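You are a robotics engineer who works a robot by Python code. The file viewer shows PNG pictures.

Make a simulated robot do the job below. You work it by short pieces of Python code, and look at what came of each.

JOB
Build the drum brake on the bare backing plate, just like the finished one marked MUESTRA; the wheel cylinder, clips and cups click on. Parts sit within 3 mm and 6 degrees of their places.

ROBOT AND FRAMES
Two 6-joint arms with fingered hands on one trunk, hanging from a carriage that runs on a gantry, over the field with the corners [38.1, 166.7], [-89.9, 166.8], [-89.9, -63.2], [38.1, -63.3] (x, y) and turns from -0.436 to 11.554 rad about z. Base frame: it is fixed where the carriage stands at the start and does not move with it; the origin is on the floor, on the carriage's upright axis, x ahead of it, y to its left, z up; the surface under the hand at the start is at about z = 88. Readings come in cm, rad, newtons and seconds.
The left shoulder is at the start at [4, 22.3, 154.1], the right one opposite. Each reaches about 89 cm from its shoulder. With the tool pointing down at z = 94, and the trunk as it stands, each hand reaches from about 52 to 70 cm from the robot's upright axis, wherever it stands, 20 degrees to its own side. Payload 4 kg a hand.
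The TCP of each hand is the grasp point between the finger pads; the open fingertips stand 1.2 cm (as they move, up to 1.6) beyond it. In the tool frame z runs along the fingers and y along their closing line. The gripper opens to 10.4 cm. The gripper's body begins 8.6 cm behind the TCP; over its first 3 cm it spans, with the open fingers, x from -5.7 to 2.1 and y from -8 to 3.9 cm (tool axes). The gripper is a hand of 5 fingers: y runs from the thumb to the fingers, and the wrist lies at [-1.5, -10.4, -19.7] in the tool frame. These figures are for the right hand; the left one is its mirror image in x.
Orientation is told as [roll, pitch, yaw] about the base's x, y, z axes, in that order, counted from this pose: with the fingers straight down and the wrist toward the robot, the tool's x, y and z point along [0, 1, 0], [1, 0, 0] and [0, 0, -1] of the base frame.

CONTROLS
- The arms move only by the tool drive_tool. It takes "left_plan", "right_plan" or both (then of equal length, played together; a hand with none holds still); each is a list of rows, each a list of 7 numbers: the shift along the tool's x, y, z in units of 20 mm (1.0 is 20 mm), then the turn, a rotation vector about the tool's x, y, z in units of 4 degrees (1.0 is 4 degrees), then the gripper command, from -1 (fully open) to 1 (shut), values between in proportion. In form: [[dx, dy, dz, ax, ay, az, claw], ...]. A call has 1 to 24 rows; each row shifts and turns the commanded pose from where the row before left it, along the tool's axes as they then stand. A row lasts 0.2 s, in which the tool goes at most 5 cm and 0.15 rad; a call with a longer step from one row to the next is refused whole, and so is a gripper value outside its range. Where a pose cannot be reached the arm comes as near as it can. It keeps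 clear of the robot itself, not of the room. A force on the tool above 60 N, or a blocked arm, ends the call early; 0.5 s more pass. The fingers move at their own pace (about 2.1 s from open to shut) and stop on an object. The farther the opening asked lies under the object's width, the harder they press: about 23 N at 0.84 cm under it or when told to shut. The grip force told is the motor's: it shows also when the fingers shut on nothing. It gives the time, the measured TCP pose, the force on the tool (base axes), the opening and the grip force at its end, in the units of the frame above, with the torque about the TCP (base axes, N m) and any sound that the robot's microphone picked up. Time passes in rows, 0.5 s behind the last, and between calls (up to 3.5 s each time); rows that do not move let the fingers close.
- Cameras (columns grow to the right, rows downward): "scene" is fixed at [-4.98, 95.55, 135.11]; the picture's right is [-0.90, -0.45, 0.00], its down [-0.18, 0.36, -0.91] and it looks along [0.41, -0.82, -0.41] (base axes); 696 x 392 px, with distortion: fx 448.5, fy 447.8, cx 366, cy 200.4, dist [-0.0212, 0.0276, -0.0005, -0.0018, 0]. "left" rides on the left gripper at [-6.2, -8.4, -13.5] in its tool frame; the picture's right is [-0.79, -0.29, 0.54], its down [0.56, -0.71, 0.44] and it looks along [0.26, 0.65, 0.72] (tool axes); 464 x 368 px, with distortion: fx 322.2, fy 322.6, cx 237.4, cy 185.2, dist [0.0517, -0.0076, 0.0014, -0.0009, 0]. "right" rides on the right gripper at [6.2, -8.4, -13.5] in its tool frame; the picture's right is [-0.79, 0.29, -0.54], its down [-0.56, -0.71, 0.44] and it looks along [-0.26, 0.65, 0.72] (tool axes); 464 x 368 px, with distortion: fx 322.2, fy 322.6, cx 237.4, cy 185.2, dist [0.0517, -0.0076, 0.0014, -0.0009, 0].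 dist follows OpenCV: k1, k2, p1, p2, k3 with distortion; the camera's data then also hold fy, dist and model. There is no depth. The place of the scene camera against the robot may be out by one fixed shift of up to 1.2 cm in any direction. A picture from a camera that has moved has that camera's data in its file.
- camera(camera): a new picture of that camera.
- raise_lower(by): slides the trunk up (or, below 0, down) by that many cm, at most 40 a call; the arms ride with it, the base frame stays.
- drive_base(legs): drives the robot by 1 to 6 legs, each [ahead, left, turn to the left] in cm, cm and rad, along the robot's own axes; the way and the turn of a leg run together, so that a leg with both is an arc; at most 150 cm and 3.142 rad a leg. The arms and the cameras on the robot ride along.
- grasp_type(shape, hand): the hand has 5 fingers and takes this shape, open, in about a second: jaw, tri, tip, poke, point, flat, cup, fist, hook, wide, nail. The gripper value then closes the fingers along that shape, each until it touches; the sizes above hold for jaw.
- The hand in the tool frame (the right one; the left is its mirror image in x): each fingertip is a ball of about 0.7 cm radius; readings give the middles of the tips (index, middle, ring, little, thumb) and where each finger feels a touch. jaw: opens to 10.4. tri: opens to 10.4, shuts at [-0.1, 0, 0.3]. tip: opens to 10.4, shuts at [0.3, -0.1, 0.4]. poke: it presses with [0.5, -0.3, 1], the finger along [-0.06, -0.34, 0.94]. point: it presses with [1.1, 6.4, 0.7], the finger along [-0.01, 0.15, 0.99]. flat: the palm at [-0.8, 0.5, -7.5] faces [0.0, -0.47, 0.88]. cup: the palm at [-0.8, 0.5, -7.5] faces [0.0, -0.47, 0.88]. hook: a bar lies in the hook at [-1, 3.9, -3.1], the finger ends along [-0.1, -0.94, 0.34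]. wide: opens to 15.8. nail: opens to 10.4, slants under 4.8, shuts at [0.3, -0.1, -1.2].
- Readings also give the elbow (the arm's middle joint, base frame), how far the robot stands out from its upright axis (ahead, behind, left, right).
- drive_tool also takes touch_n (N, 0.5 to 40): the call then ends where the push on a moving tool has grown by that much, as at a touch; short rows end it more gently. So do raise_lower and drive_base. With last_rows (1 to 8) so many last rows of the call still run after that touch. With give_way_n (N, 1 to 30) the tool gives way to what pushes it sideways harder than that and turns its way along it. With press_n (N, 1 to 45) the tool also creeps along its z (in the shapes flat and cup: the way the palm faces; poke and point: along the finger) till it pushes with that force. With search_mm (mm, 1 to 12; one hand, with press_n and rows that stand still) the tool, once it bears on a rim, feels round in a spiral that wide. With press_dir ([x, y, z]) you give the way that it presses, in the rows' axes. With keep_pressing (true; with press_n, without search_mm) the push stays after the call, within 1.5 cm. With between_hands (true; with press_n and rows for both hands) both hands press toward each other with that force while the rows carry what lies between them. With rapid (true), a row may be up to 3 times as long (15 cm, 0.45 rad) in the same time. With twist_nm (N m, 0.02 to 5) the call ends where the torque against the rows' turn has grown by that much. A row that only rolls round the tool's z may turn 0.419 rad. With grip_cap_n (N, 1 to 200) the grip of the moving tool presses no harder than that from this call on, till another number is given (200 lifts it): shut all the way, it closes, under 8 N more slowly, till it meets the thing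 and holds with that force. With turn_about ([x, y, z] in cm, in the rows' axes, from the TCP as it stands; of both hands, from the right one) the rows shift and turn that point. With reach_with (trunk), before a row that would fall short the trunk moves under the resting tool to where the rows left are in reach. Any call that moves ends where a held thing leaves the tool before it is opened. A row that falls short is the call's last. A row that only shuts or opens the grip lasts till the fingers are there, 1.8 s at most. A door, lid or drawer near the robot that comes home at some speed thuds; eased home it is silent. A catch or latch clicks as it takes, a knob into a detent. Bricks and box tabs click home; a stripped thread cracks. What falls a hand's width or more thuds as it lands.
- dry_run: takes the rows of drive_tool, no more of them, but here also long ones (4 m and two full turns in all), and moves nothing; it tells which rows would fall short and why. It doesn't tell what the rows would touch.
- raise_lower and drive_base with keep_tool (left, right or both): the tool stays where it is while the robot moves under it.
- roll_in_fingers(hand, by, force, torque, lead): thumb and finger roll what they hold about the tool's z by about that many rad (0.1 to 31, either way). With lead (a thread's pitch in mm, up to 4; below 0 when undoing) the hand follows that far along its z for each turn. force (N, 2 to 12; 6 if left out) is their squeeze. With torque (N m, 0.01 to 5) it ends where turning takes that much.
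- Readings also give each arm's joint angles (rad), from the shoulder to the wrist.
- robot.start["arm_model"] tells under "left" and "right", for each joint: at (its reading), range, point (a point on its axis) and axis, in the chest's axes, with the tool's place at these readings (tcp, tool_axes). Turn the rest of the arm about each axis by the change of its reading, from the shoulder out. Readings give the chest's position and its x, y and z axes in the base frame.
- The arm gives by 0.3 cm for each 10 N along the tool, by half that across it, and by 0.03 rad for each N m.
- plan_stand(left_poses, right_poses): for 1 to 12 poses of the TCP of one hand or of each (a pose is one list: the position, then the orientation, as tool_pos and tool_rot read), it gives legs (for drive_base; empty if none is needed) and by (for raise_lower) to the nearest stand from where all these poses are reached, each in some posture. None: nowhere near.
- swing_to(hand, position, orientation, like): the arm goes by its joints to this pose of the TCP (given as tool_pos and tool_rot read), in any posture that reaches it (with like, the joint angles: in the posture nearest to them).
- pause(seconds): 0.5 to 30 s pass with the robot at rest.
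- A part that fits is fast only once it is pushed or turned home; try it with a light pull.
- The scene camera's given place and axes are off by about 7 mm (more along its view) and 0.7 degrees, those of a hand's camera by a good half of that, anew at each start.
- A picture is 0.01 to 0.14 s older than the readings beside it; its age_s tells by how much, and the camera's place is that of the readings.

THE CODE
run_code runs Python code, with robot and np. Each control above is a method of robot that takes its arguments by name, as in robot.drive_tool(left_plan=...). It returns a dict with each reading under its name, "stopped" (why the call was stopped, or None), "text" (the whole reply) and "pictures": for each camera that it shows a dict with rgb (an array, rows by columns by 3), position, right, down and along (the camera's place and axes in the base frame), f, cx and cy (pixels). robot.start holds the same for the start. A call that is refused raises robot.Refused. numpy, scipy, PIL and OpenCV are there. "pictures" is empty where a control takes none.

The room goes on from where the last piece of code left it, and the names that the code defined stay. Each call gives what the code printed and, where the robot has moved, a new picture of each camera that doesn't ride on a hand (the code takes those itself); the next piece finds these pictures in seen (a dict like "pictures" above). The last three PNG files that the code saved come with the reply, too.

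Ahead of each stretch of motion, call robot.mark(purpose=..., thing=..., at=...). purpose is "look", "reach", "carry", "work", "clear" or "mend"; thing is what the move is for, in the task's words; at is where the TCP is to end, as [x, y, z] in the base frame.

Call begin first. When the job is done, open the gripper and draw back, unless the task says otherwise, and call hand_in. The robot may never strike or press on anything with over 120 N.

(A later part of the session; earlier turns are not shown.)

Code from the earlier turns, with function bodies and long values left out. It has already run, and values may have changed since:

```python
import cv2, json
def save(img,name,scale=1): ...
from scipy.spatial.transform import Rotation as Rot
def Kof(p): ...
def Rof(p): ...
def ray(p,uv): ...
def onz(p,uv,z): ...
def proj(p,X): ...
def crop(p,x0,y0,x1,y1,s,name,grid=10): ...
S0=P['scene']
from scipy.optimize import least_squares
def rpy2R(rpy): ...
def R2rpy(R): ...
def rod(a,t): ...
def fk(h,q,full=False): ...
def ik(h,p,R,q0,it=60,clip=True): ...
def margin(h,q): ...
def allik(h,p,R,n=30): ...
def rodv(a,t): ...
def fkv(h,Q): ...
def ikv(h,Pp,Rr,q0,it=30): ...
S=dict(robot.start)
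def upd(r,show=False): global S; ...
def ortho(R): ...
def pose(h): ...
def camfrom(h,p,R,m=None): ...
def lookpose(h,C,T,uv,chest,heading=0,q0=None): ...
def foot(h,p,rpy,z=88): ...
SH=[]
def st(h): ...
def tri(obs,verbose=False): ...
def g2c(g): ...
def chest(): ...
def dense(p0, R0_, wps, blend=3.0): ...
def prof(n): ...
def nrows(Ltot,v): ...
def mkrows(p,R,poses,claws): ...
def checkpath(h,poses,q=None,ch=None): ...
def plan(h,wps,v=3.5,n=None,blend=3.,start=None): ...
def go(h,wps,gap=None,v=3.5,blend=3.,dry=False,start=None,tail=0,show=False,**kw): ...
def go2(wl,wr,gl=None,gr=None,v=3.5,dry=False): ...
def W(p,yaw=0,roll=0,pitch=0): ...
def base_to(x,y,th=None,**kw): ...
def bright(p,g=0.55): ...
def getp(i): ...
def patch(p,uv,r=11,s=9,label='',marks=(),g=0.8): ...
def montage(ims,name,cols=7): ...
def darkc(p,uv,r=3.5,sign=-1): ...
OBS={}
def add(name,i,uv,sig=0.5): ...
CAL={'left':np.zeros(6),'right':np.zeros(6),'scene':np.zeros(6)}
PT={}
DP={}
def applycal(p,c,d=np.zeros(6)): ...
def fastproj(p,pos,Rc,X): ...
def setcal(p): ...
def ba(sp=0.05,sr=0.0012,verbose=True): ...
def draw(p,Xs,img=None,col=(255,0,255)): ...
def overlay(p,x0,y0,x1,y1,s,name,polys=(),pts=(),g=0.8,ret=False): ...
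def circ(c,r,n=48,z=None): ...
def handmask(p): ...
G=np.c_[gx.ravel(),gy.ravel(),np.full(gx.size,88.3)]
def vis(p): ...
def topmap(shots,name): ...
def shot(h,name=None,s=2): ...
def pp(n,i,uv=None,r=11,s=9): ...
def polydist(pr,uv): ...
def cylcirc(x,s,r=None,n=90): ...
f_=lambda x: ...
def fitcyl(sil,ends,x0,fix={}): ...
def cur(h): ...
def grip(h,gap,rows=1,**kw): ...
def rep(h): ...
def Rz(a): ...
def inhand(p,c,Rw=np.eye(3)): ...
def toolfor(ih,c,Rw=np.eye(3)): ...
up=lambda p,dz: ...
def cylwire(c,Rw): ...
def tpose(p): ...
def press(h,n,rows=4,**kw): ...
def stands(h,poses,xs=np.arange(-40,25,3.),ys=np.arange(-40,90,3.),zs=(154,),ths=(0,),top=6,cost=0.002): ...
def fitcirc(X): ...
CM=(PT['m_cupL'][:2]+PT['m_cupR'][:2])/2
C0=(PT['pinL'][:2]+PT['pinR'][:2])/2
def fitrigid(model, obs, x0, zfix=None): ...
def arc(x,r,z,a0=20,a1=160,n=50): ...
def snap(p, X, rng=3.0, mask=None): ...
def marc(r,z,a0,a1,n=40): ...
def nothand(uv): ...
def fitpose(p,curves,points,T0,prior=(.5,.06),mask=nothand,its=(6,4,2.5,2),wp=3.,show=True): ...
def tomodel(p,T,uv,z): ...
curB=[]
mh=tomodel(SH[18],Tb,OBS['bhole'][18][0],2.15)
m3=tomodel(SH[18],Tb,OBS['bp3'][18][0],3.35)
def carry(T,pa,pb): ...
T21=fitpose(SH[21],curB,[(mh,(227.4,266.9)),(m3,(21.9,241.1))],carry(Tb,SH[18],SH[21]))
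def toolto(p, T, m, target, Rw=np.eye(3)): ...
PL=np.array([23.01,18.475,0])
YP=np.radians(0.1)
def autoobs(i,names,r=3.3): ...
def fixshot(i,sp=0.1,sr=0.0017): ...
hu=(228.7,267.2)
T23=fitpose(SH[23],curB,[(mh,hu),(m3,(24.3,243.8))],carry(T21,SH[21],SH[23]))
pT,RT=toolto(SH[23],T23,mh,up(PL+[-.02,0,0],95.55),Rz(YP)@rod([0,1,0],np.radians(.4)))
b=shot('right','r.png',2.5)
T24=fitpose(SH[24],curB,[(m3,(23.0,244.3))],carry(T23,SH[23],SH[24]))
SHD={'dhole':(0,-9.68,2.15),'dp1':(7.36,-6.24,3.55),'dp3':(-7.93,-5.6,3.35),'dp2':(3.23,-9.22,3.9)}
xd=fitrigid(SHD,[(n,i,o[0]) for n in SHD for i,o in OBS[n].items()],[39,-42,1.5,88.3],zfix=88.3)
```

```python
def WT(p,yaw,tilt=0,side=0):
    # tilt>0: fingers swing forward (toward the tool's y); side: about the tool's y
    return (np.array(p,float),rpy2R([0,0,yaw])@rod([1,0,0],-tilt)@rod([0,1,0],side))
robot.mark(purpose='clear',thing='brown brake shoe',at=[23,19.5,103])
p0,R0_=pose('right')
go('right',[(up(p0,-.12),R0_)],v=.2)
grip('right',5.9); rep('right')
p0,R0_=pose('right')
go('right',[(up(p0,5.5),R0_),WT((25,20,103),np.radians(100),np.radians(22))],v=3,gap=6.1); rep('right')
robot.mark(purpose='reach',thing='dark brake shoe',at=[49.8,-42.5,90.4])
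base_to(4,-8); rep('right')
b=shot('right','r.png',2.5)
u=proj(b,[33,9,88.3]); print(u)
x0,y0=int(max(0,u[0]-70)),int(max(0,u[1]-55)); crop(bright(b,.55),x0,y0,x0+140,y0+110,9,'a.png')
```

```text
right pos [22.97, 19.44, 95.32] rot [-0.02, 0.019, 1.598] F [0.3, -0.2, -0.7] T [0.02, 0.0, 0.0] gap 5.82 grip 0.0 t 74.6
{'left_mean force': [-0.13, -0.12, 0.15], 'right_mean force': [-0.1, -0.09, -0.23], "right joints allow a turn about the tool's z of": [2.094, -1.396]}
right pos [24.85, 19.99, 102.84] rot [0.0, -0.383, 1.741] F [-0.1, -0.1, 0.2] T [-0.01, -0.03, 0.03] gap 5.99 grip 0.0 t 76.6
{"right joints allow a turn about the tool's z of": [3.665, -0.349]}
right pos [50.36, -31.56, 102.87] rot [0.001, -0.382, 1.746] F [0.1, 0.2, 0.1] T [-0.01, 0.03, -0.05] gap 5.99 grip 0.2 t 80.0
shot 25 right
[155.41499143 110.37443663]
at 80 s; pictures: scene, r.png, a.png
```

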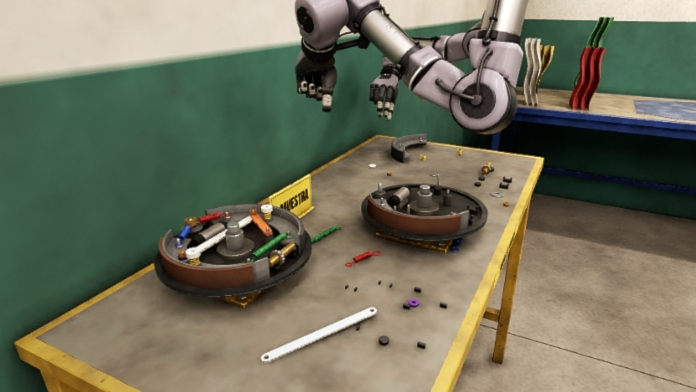

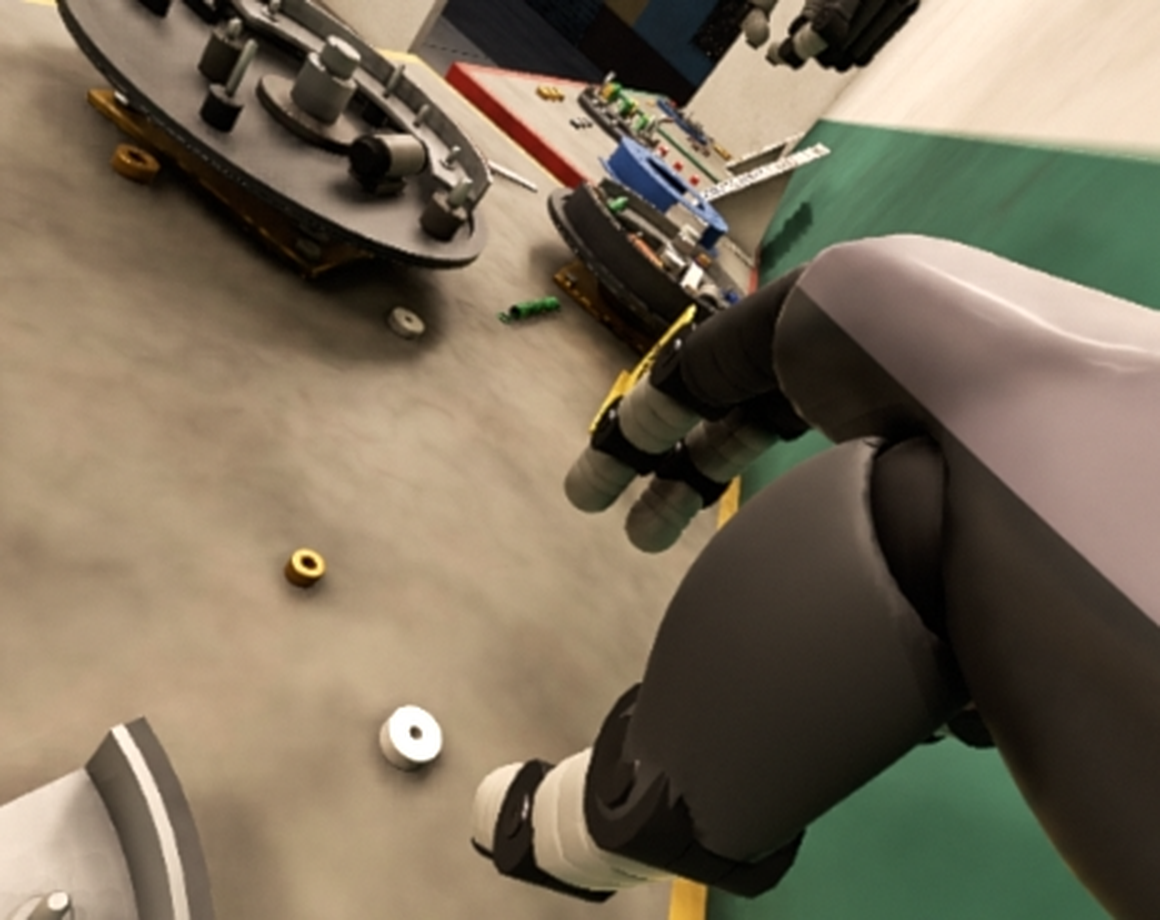

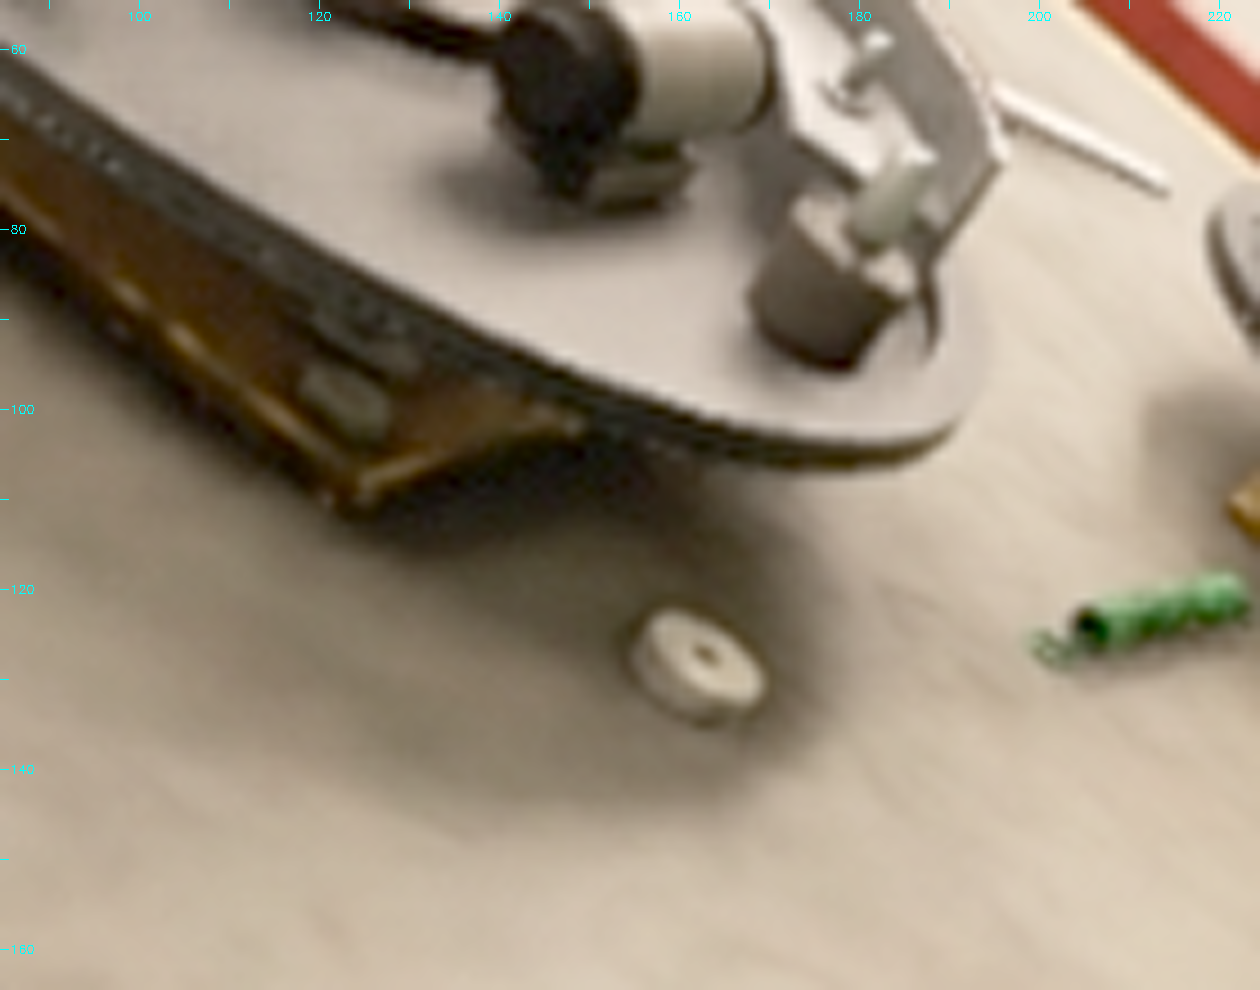

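```python
def vis(p):
    pos=p['position']; c=(G-pos)@Rof(p).T; uv=fastproj(p,pos,Rof(p),G); m=handmask(p); H_,W_=m.shape
    if p['h']!='scene':
        m=cv2.dilate(m,np.ones((15,15),np.uint8))
        if p['i'] in (0,1,10,11,16,17,25): 
            pl=np.array([(180,300),(250,240),(300,368),(130,368)]); 
            if p['h']=='left': pl[:,0]=468-pl[:,0]
            cv2.fillPoly(m,[pl],1)
    ok=(c[:,2]>1)&(np.hypot(c[:,0],c[:,1])<1.2*c[:,2])&(uv[:,0]>0)&(uv[:,0]<W_-1)&(uv[:,1]>0)&(uv[:,1]<H_-1)
    ui=np.clip(uv,0,[W_-1,H_-1]).astype(int); ok&=m[ui[:,1],ui[:,0]]==0
    for cc,r,z in [(C0,14,92.9),(C0,14,93.8),(CM,14,92.9),(CM,14,93.8),(CM,12.7,97)]:
        t=(z-88.3)/(pos[2]-88.3); X=G[:,:2]+(pos[:2]-G[:,:2])*t; ok&=np.linalg.norm(X-cc,axis=1)>r
    for z in np.arange(88.5,95.5,.3):   # the sign
        t=(z-88.3)/(pos[2]-88.3); X=G[:,:2]+(pos[:2]-G[:,:2])*t; ok&=~((np.abs(X[:,0]-(51+(z-88.3)*.3))<.7)&(X[:,1]>9.5)&(X[:,1]<25.5))
    return ok,uv,np.linalg.norm(G-pos,axis=1)
topmap([S0]+[SH[i] for i in (0,1,2,3,4,5,6,8,9,10,13,16,17,25)],'a.png')
```

```text
at 80 s; pictures: a.png
```

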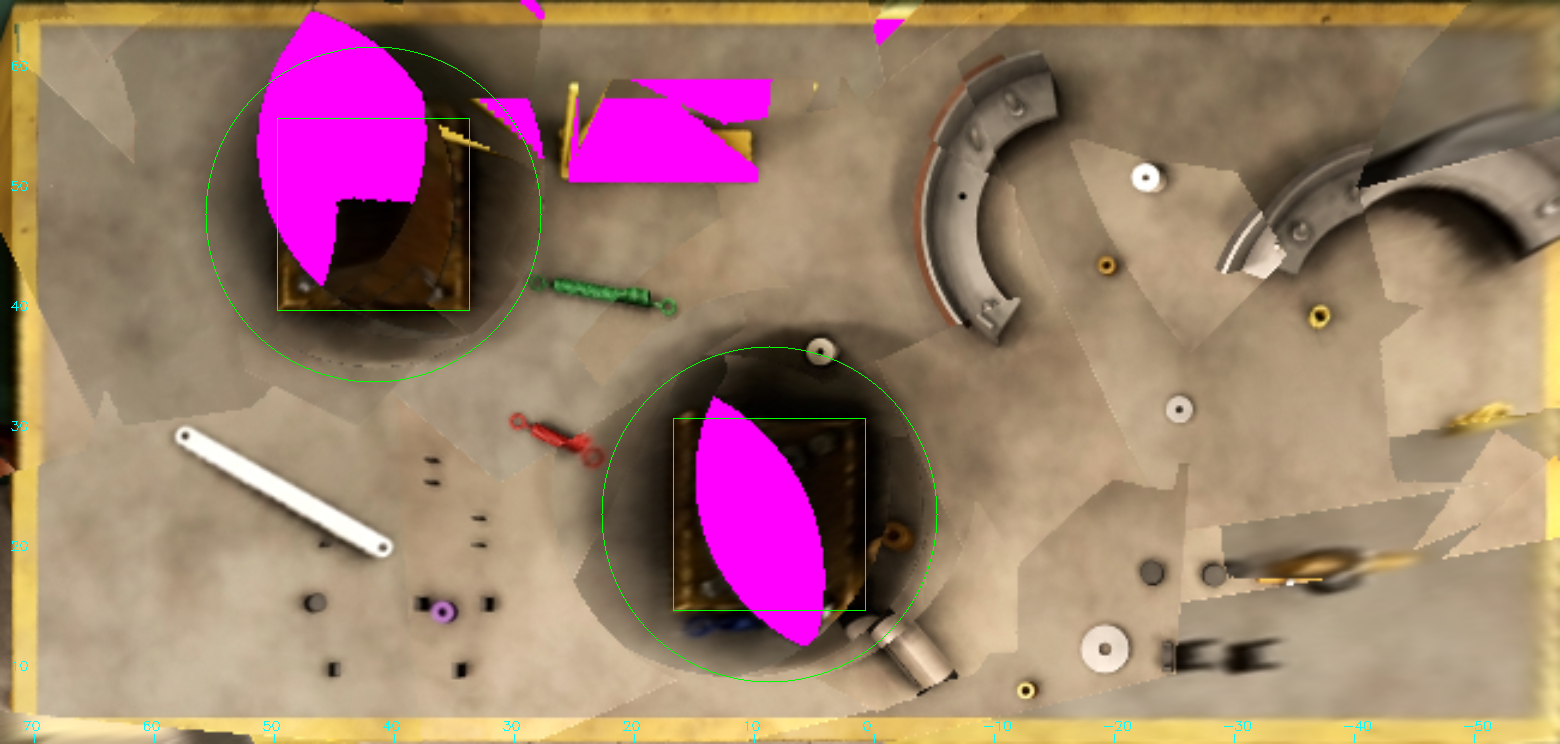

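```python
crop(bright(SH[25],.45),20,20,170,125,9,'a.png')
ims=[overlay(SH[17],140,0,300,80,5,'',g=.45,ret=True),overlay(SH[20],145,0,305,80,5,'',g=.45,ret=True),overlay(SH[6],220,0,380,80,5,'',g=.45,ret=True),overlay(SH[25],190,70,350,150,5,'',g=.45,ret=True),overlay(S0,130,240,290,320,5,'',g=.45,ret=True),overlay(SH[8],230,50,390,130,5,'',g=.45,ret=True)]
montage(ims,'b.png',2)
# search all pictures for orange that is not the sample's lever
for p in [S0]+SH:
    hsv=cv2.cvtColor(p['rgb'],cv2.COLOR_RGB2HSV); m=((hsv[...,0]>=5)&(hsv[...,0]<=14)&(hsv[...,1]>165)&(hsv[...,2]>120)).astype(np.uint8)
    n,lab,stt,cen=cv2.connectedComponentsWithStats(m)
    o=[(int(stt[k,4]),cen[k].round().tolist(),onz(p,cen[k],88.5).round().tolist()[:2]) for k in range(1,n) if stt[k,4]>8]
    if o: print(p['i'],o[:6])
```

```text
S [(155, [259.0, 222.0], [58.0, 23.0])]
0 [(1074, [384.0, 148.0], [53.0, 33.0]), (9, [289.0, 133.0], [68.0, 41.0]), (133, [81.0, 319.0], [65.0, 92.0]), (53, [98.0, 322.0], [61.0, 87.0]), (97, [37.0, 356.0], [65.0, 104.0]), (44, [96.0, 356.0], [55.0, 88.0])]
5 [(561, [246.0, 240.0], [50.0, 37.0])]
6 [(54, [294.0, 19.0], [57.0, 56.0]), (13, [333.0, 28.0], [77.0, 67.0])]
7 [(146, [259.0, 221.0], [58.0, 23.0])]
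8 [(108, [322.0, 92.0], [58.0, 50.0])]
9 [(93, [156.0, 65.0], [60.0, 24.0]), (23, [176.0, 75.0], [53.0, 29.0])]
16 [(22, [314.0, 21.0], [48.0, 86.0]), (11, [355.0, 33.0], [65.0, 98.0]), (37, [356.0, 49.0], [64.0, 89.0]), (10, [342.0, 44.0], [58.0, 86.0])]
17 [(49, [233.0, 9.0], [53.0, 49.0]), (10, [281.0, 10.0], [65.0, 62.0])]
20 [(21, [245.0, 2.0], [54.0, 51.0]), (18, [291.0, 3.0], [66.0, 65.0])]
21 [(25, [370.0, 83.0], [48.0, 87.0]), (15, [412.0, 100.0], [64.0, 98.0]), (17, [373.0, 362.0], [51.0, 25.0])]
23 [(12, [392.0, 74.0], [47.0, 86.0]), (13, [404.0, 85.0], [51.0, 86.0]), (29, [439.0, 104.0], [64.0, 93.0]), (17, [421.0, 103.0], [57.0, 85.0])]
24 [(14, [392.0, 57.0], [44.0, 85.0])]
at 80 s; pictures: a.png, b.png
```

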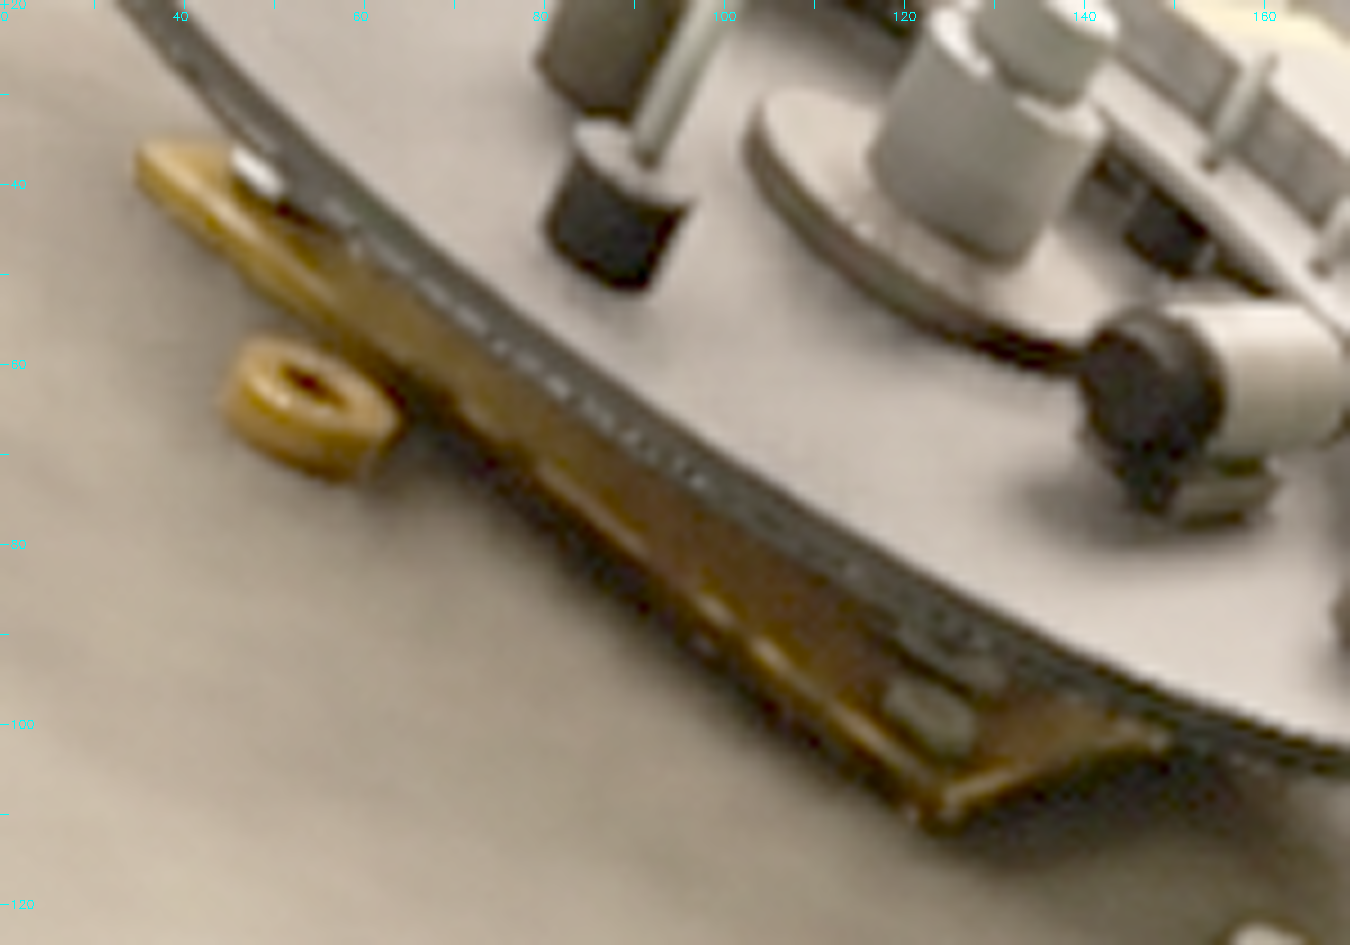

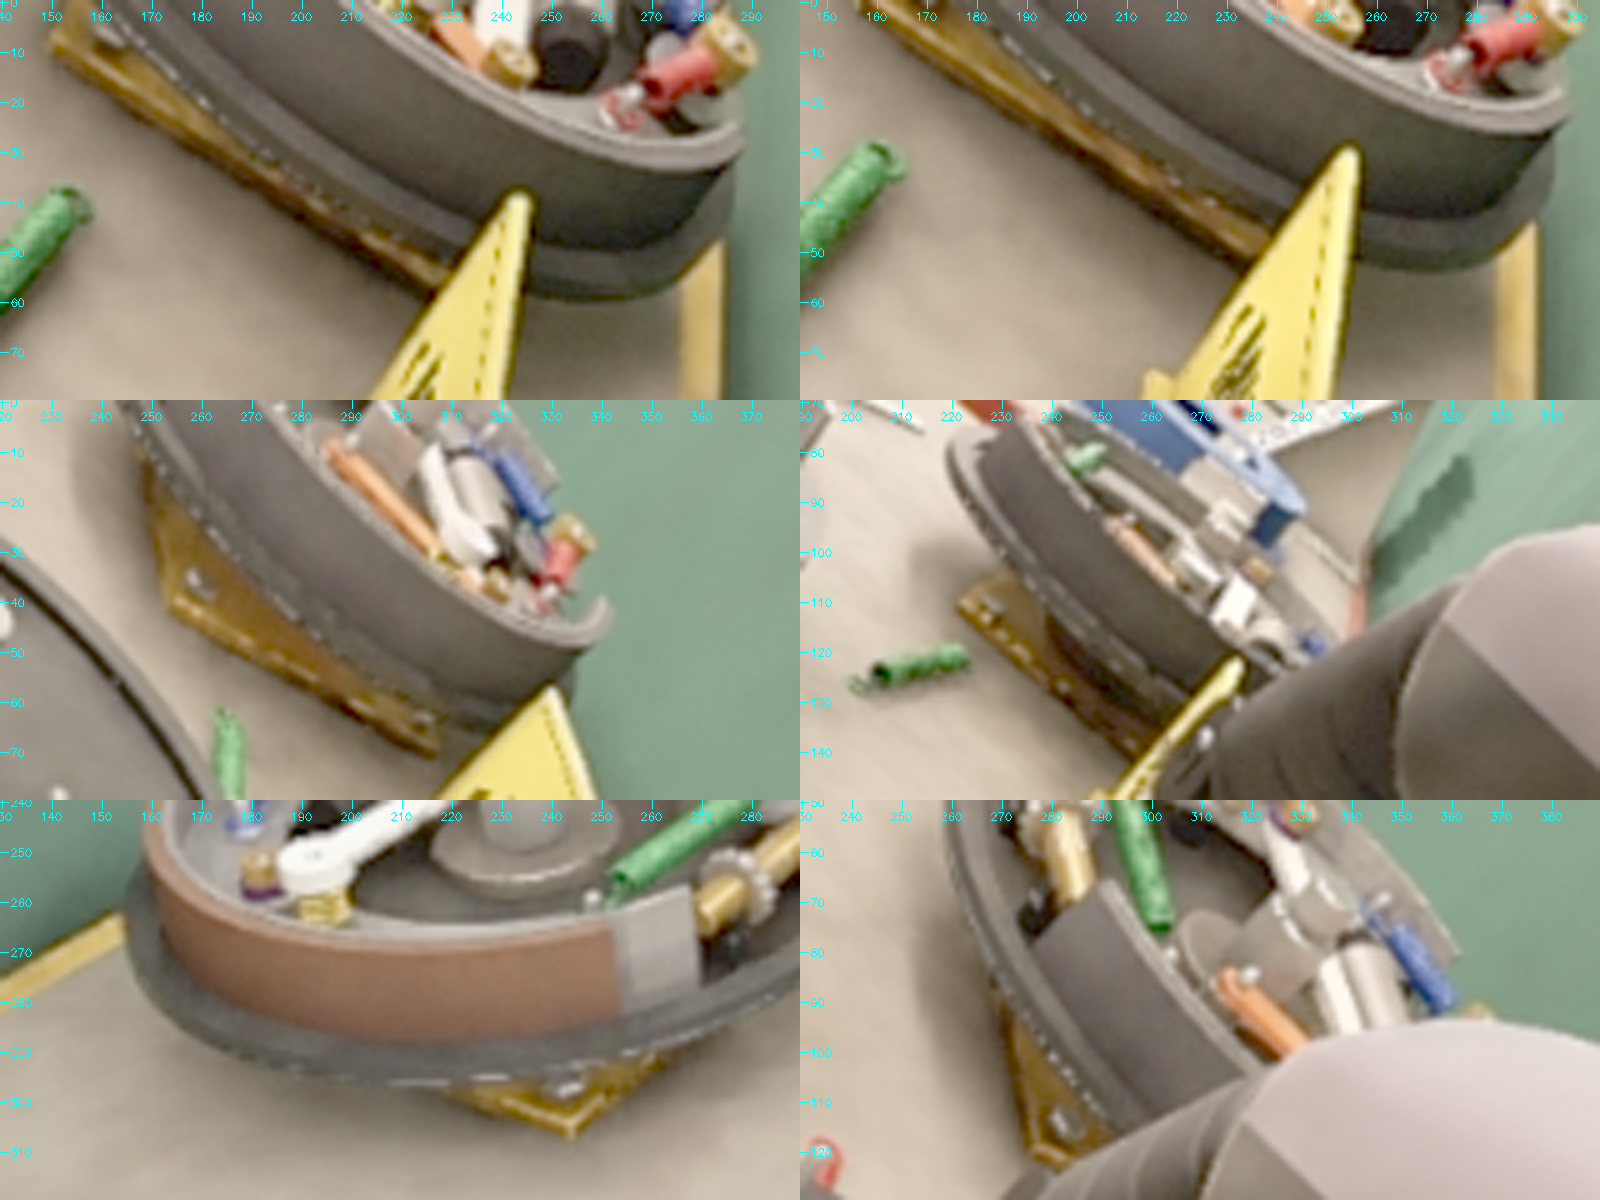

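```python
print('grey disc',onz(SH[25],(125,90.5),89.2),'bolt',onz(SH[25],(123,97.5),89.6),'corner',onz(SH[25],(124.5,108.5),89.0),onz(SH[25],(36,37),89.0))
yd=xd[2]-np.pi/2; nd=np.array([np.cos(yd),np.sin(yd),0])
pg=np.array([xd[0],xd[1],90.35])+nd*10.55; print(pg)
go('right',[W(up(pg,10),yd)],gap=6.1); rep('right')
b=shot('right','r.png',2.5)
Td=(np.array([xd[0],xd[1],88.3]),Rz(xd[2]))
montage([pp(n,26,proj(b,Td[1]@np.array(v)+Td[0])) for n,v in SHD.items() if 0<proj(b,Td[1]@np.array(v)+Td[0])[1]<368]+[pp('cup2',26),pp('cup2',25),pp('clipS1',25),pp('cup1',25),pp('dp1',25,(23,360)),pp('anchor',25),pp('pinR',25),pp('hub',25),pp('clipA',25,(54,62.3)),pp('clipA',6,(165.8,147.5))],'a.png')
```

```text
grey disc [28.1325622   5.34981413 89.2       ] bolt [29.61144439  2.00528573 89.6       ] corner [31.12028878  0.59148459 89.        ] [15.57009678  0.50765574 89.        ]
[ 49.82689609 -42.46690586  90.35      ]
right pos [49.86, -42.51, 100.45] rot [0.006, 0.0, 0.004] F [0.4, -0.8, 0.5] T [0.0, 0.0, 0.0] gap 5.99 grip 0.0 t 83.9
{"right joints allow a turn about the tool's z of": [2.793, -2.269]}
shot 26 right
at 84 s; pictures: scene, r.png, a.png
```

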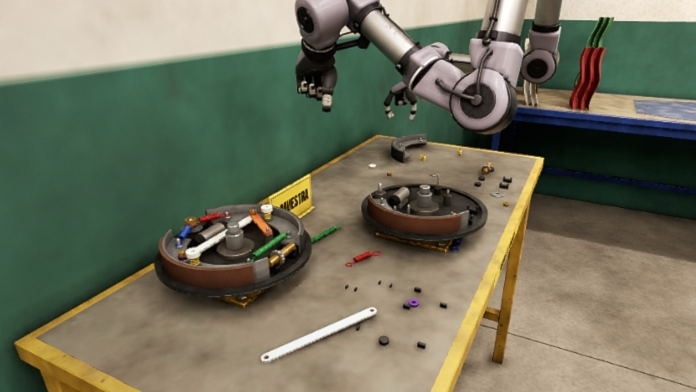

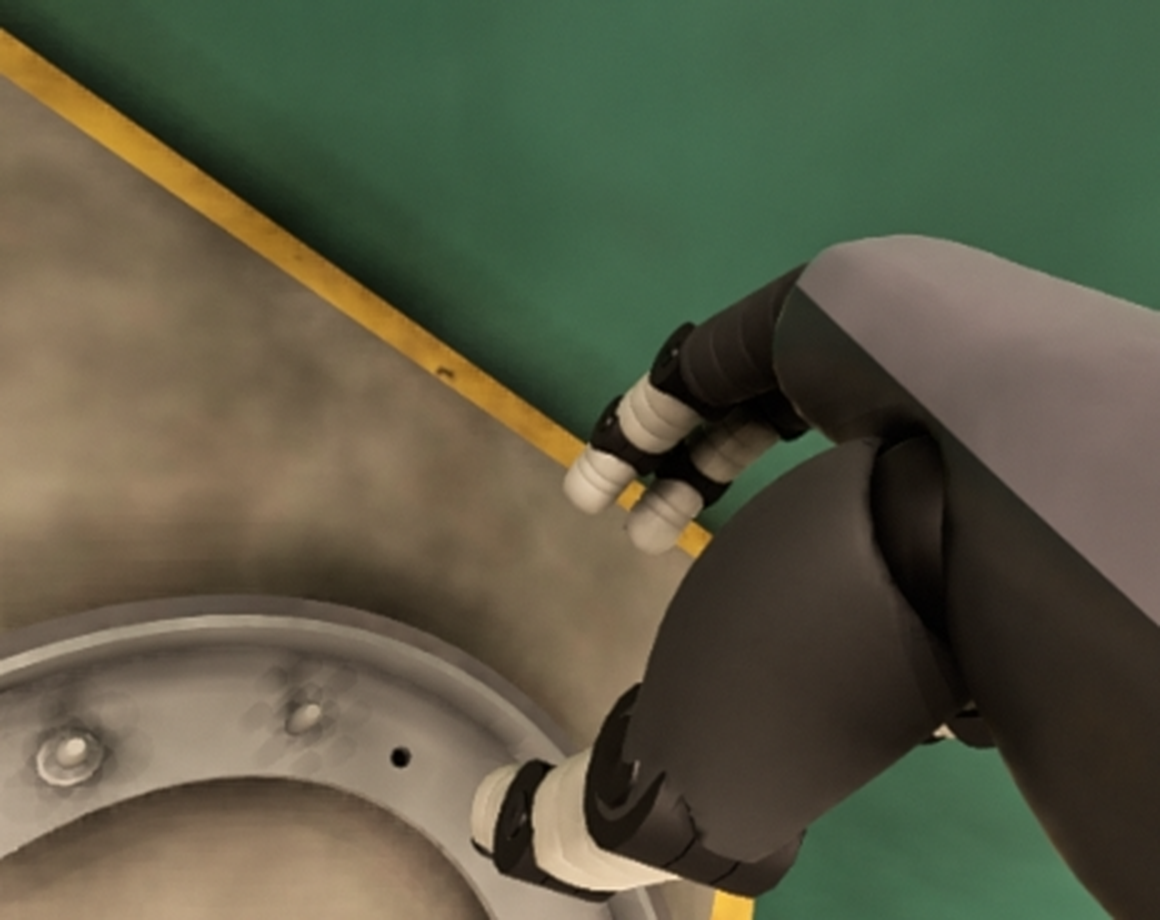

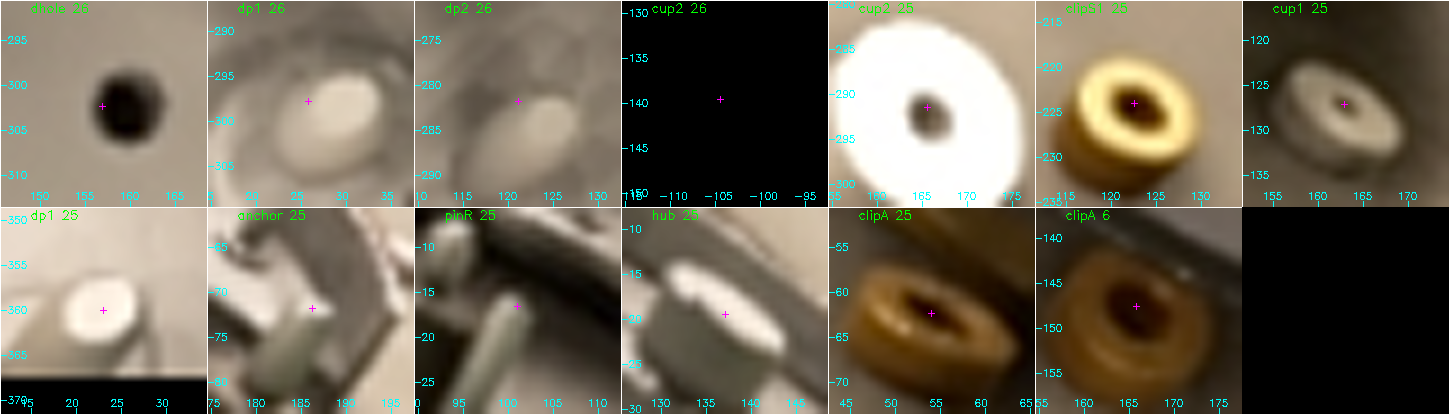

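```python
for n,i,uv,sg in [('dhole',26,(159.8,302.5),.3),('dp1',26,(30.2,298.3),.6),('dp2',26,(124.6,284.3),.5),('cup2',25,(165.8,292.5),.3),('clipS1',25,(123.1,224.4),.3),('cup1',25,(163,127.2),.4),('dp1',25,(22.5,359.9),.5),('anchor',25,(185.8,71.5),.6),('pinR',25,(100.8,16.2),.6),('hub',25,(137.2,18.6),.5),('clipA',25,(53.7,62),.5),('clipA',6,(165.9,147.6),.5)]: add(n,i,uv,sg)
ba(sp=0.1,sr=0.0017,verbose=['d','pin','cl','cup','hub','anc'])
SHD['dp2']=(3.23,-9.22,4.0)
xd=fitrigid(SHD,[(n,i,o[0]) for n in SHD for i,o in OBS[n].items()],xd,zfix=88.3)
yd=xd[2]-np.pi/2; nd=np.array([np.cos(yd),np.sin(yd),0])
pg=np.array([xd[0],xd[1],90.35])+nd*10.55; print(pg)
go('right',[W(up(pg,5),yd),W(pg,yd)],start=tpose(SH[26]),v=3); rep('right')
b=shot('right')
r=grip('right',0,grip_cap_n=23); rep('right')
b=shot('right','r.png',2.5); print(b['tp'],S['right_fingertips'])
```

```text
cost 33.0 n 188
left [0.05 0.19 0.15] [0.13 0.05 0.13] +- [0.15 0.16 0.13] [0.17 0.18 0.14]
right [ 0.07  0.02 -0.4 ] [0.05 0.23 0.31] +- [0.12 0.08 0.12] [0.08 0.09 0.08]
scene [ 0.4  -0.44 -0.95] [-0.18  0.25 -0.07] +- [0.19 0.25 0.17] [0.12 0.1  0.14]
cup2 [ 50.96 -23.17  88.9 ] +- [0.06 0.06 0.16] {1: [-0.1, -0.2], 3: [0.0, 0.1], 4: [0.0, 0.1], 6: [0.0, 0.0], 'S': [-0.0, 0.2], 25: [0.0, -0.0]}
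clipS1 [ 43.6  -19.51  88.91] +- [0.05 0.06 0.16] {1: [0.0, 0.0], 3: [-0.1, -0.1], 4: [0.0, -0.2], 'S': [0.1, 0.0], 25: [-0.3, 0.0]}
clipS2 [  8.32 -12.9   88.89] +- [0.06 0.09 0.21] {6: [-0.0, -0.0], 'S': [-0.1, -0.0]}
disc1 [ 18.01 -23.17  88.72] +- [0.06 0.07 0.19] {1: [-0.1, -0.2], 4: [-0.1, 0.4], 6: [0.2, 0.2], 'S': [-0.2, 0.0]}
pinR [23.05 -0.86 98.17] +- [0.05 0.06 0.16] {1: [-0.1, 0.3], 6: [0.4, 0.1], 'S': [0.5, 0.2], 10: [-0.1, -0.2], 25: [-0.0, 0.1]}
hub [23.07  8.76 98.64] +- [0.06 0.11 0.17] {6: [-0.1, -0.1], 'S': [-0.1, -0.4], 25: [-0.2, 0.3]}
anchor [33.82  8.82 97.35] +- [0.05 0.06 0.16] {6: [0.4, -0.1], 'S': [-0.0, 0.4], 13: [-0.1, 0.4], 17: [-0.1, -0.1], 20: [0.0, 0.1], 25: [0.4, 0.1]}
pinL [23.01 18.45 98.16] +- [0.07 0.08 0.17] {8: [-0.1, 0.1], 'S': [0.2, 0.1], 16: [0.2, -0.2], 21: [-0.0, 0.1]}
cup1 [36.71  4.06 89.  ] +- [0.05 0.1  0.19] {17: [0.1, 0.0], 18: [-0.1, 0.0], 20: [-0.0, -0.1], 25: [-0.0, -0.1]}
dp1 [ 45.49 -35.26  91.89] +- [0.07 0.07 0.18] {3: [-0.1, 0.2], 26: [0.1, 0.2], 25: [0.2, 0.0]}
dp2 [ 48.7  -39.54  91.29] +- [0.21 0.12 0.55] {3: [0.3, 0.3], 26: [-0.1, -0.2]}
dhole [ 48.95 -42.52  90.62] +- [0.22 0.18 0.6 ] {3: [0.3, 0.1], 26: [-0.0, -0.0]}
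dp3 [ 44.68 -50.07  91.76] +- [0.49 0.9  0.37] {10: [0.1, -0.1], 'S': [0.0, 0.2]}
clipA [20.88 -2.3  89.18] +- [0.07 0.11 0.18] {25: [0.3, -0.2], 6: [-0.2, 0.3]}
{3: ([-0.05, -0.06, 0.04], [-0.0, 0.01, -0.06]), 4: ([0.0, 0.02, 0.06], [-0.01, 0.0, 0.05]), 5: ([-0.01, 0.01, -0.0], [0.01, 0.01, -0.02]), 6: ([-0.02, -0.05, 0.03], [-0.0, -0.01, 0.03]), 8: ([-0.13, 0.02, -0.08], [0.02, 0.03, -0.04]), 9: ([-0.01, -0.07, -0.07], [-0.02, 0.02, 0.02])}
[ 39.27 -42.62] 90.22 88.3 [ 0.2  0.8 -0.1  1.  -0.3  0.3 -0.4  0.5 -0.1 -0.   0.5 -0.1 -0.1  0.1
  1.2 -1.3  0.2 -1.8]
[ 49.81520497 -42.58440589  90.35      ]
right pos [49.94, -42.77, 90.14] rot [-0.001, -0.001, 0.004] F [0.4, -1.0, -0.1] T [-0.01, 0.0, 0.04] gap 5.99 grip 0.0 t 85.6
{"right joints allow a turn about the tool's z of": [2.269, -1.571]}
shot 27 right
right pos [49.99, -42.76, 90.14] rot [-0.001, -0.001, 0.004] F [2.1, -0.3, 0.1] T [0.02, 0.01, -0.05] gap 3.55 grip 22.9 t 87.3
{'left_mean force': [-0.19, 0.16, -0.09], 'right_mean force': [0.77, -0.03, -0.02], 'right_touch': [[0.71, 2.13, 0.42], [-0.97, 2.13, 0.41], None, None, [0.01, -2.17, 0.28]], "right joints allow a turn about the tool's z of": [2.269, -1.571]}
shot 28 right
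[ 49.97260572 -42.74201908  90.3264288 ] [[0.79, 2.67, 0.37], [-1.04, 2.57, 0.37], [-2.61, -0.75, -5.99], [-4.23, -0.99, -6.59], [-0.01, -2.6, 0.3]]
at 87 s; pictures: scene, r.png
```

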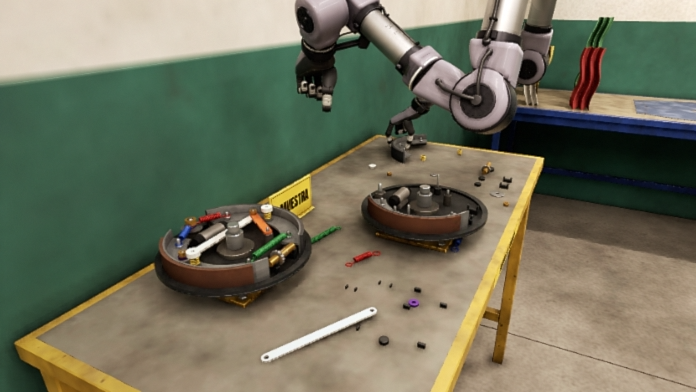

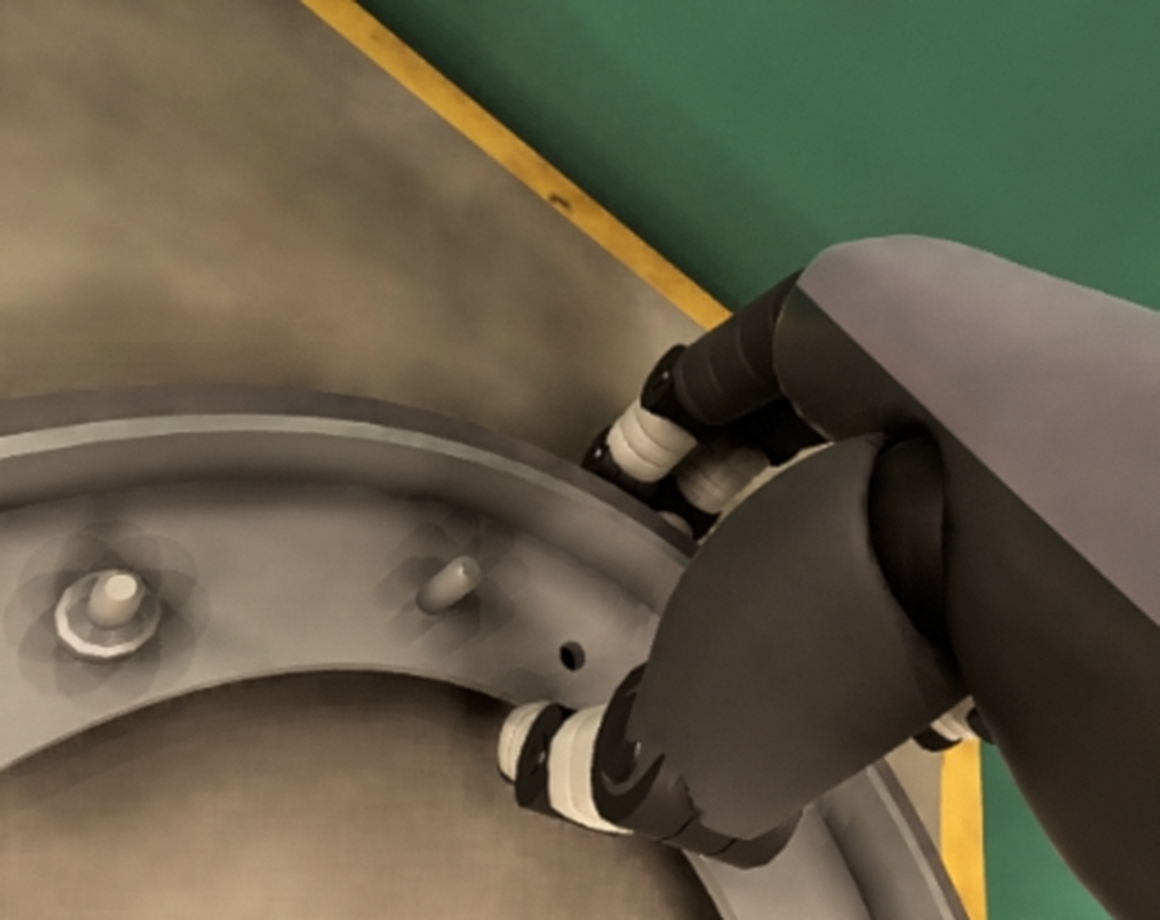

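```python
c,_=chest()
for rel in [(38,-42),(42,-40),(35,-45)]:
    print(rel,[checkpath('right',[W([c[0]+rel[0],c[1]+rel[1],z],-np.pi/2)],q=[-.2,.2,0,1.6,-.9,-1.2,1.6]) for z in (103,95)])
robot.mark(purpose='carry',thing='dark brake shoe',at=[23.05,-1.7,95.4])
p0,R0_=pose('right')
go('right',[(up(p0,7),R0_),W([c[0]+38,c[1]-42,102.6],-np.pi/2)],start=(p0,R0_),v=2.8,blend=3); rep('right')
d=np.array([23.05,-1.75])-np.array(S['right_tool_pos'][:2]); c,_=chest()
base_to(c[0]+d[0],c[1]+d[1]); rep('right'); st('left')
b=shot('right','r.png',2.5)
```

```text
(38, -42) [{'margin': 0.37, 'err': 0.0001, 'dq': 0.44, 'q': array([-0.04,  0.13,  0.  ,  1.68, -0.52, -1.64,  1.54])}, {'margin': 0.51, 'err': 0.0001, 'dq': 0.35, 'q': array([-0.03,  0.1 ,  0.  ,  1.41, -0.55, -1.41,  1.68])}]
(42, -40) [{'margin': 0.38, 'err': 0.0, 'dq': 0.42, 'q': array([ 0.08,  0.06,  0.  ,  1.56, -0.58, -1.62,  1.54])}, {'margin': 0.45, 'err': 0.0, 'dq': 0.32, 'q': array([ 0.09,  0.05,  0.  ,  1.28, -0.6 , -1.4 ,  1.68])}]
(35, -45) [{'margin': 0.37, 'err': 0.0, 'dq': 0.49, 'q': array([-0.14,  0.24,  0.  ,  1.76, -0.41, -1.64,  1.58])}, {'margin': 0.59, 'err': 0.0, 'dq': 0.43, 'q': array([-0.12,  0.19,  0.  ,  1.48, -0.47, -1.4 ,  1.68])}]
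right pos [41.94, -49.86, 102.56] rot [-0.004, -0.001, -1.569] F [-0.8, 0.8, -6.1] T [-0.08, 0.04, -0.03] gap 3.23 grip 22.9 t 92.3
{'right_touch': [[0.74, 2.14, 0.41], [-1.05, 2.11, 0.42], None, None, [-0.06, -2.06, 0.31]], "right joints allow a turn about the tool's z of": [0.698, -3.665]}
right pos [23.11, -1.49, 102.59] rot [-0.004, -0.001, -1.568] F [-0.4, 0.0, -6.2] T [-0.09, 0.01, 0.01] gap 3.27 grip 23.3 t 95.5
{'right_touch': [[0.68, 2.14, 0.42], [-1.04, 2.05, 0.41], None, None, [0.02, -2.16, 0.26]]}
left pos [24.74, 63.65, 114.17] rot [-0.004, -0.005, -0.895] F [-0.1, 0.0, 0.5] T [0.0, -0.01, 0.02] gap 2.48 grip 0.0 q [-0.054, 0.272, 0.0, 2.25, 0.731, -1.635, -0.557] base [-14.83, 40.57, 0.004] chest [-14.89, 40.35, 154.04] t 95.5
shot 29 right
at 96 s; pictures: scene, r.png
```

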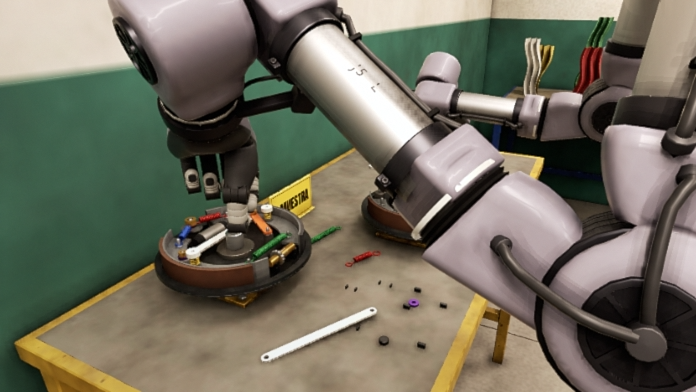

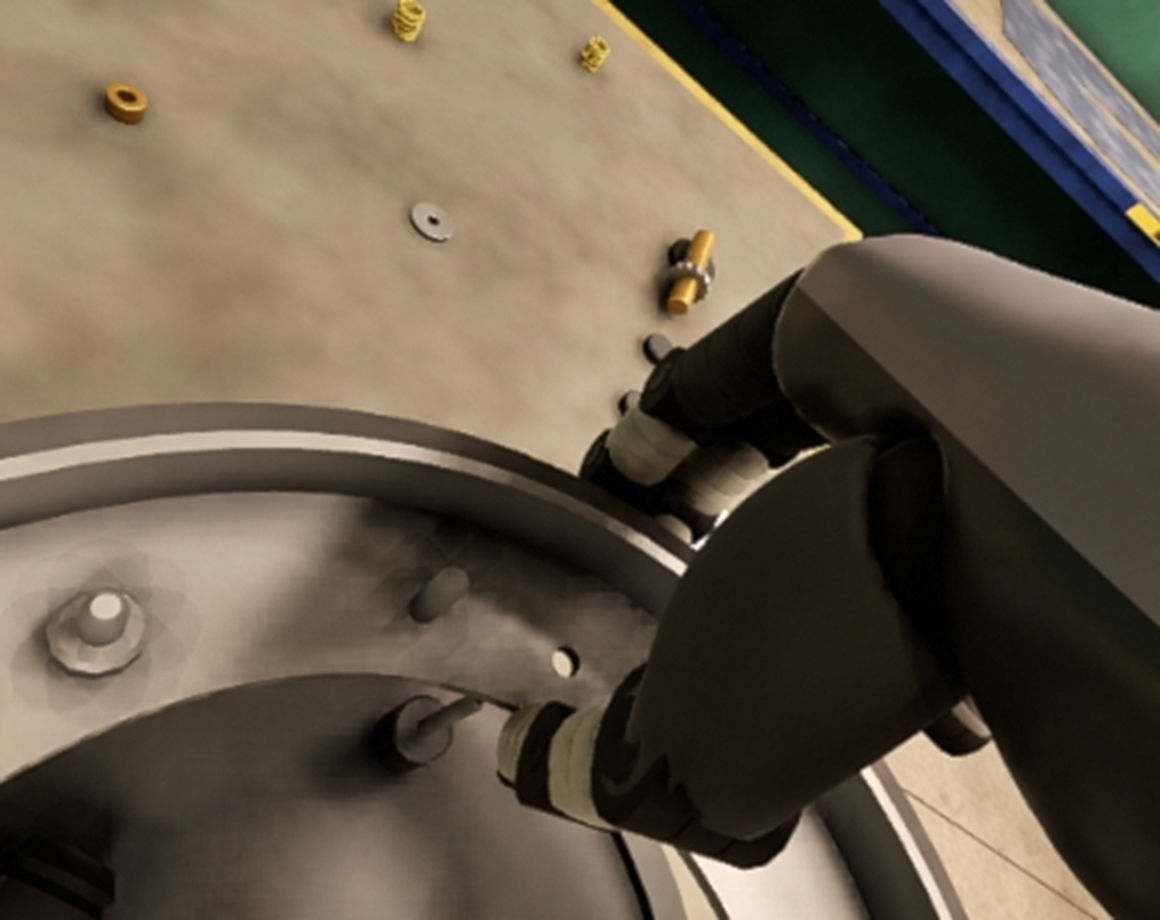

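```python
montage([pp('dhole',27,(228.7,262.5)),pp('dp1',27,(48,234)),pp('dp2',27,(186,227)),pp('dhole',28,(228.7,262.5)),pp('dp1',28,(48,234)),pp('dp2',28,(186,227)),pp('dhole',29,(226,265)),pp('dp1',29,(42,242.5)),pp('dp2',29,(183,231)),pp('pinR',29),pp('washer',29),pp('clipS1',29)],'a.png',6)
```

```text
at 96 s; pictures: a.png
```

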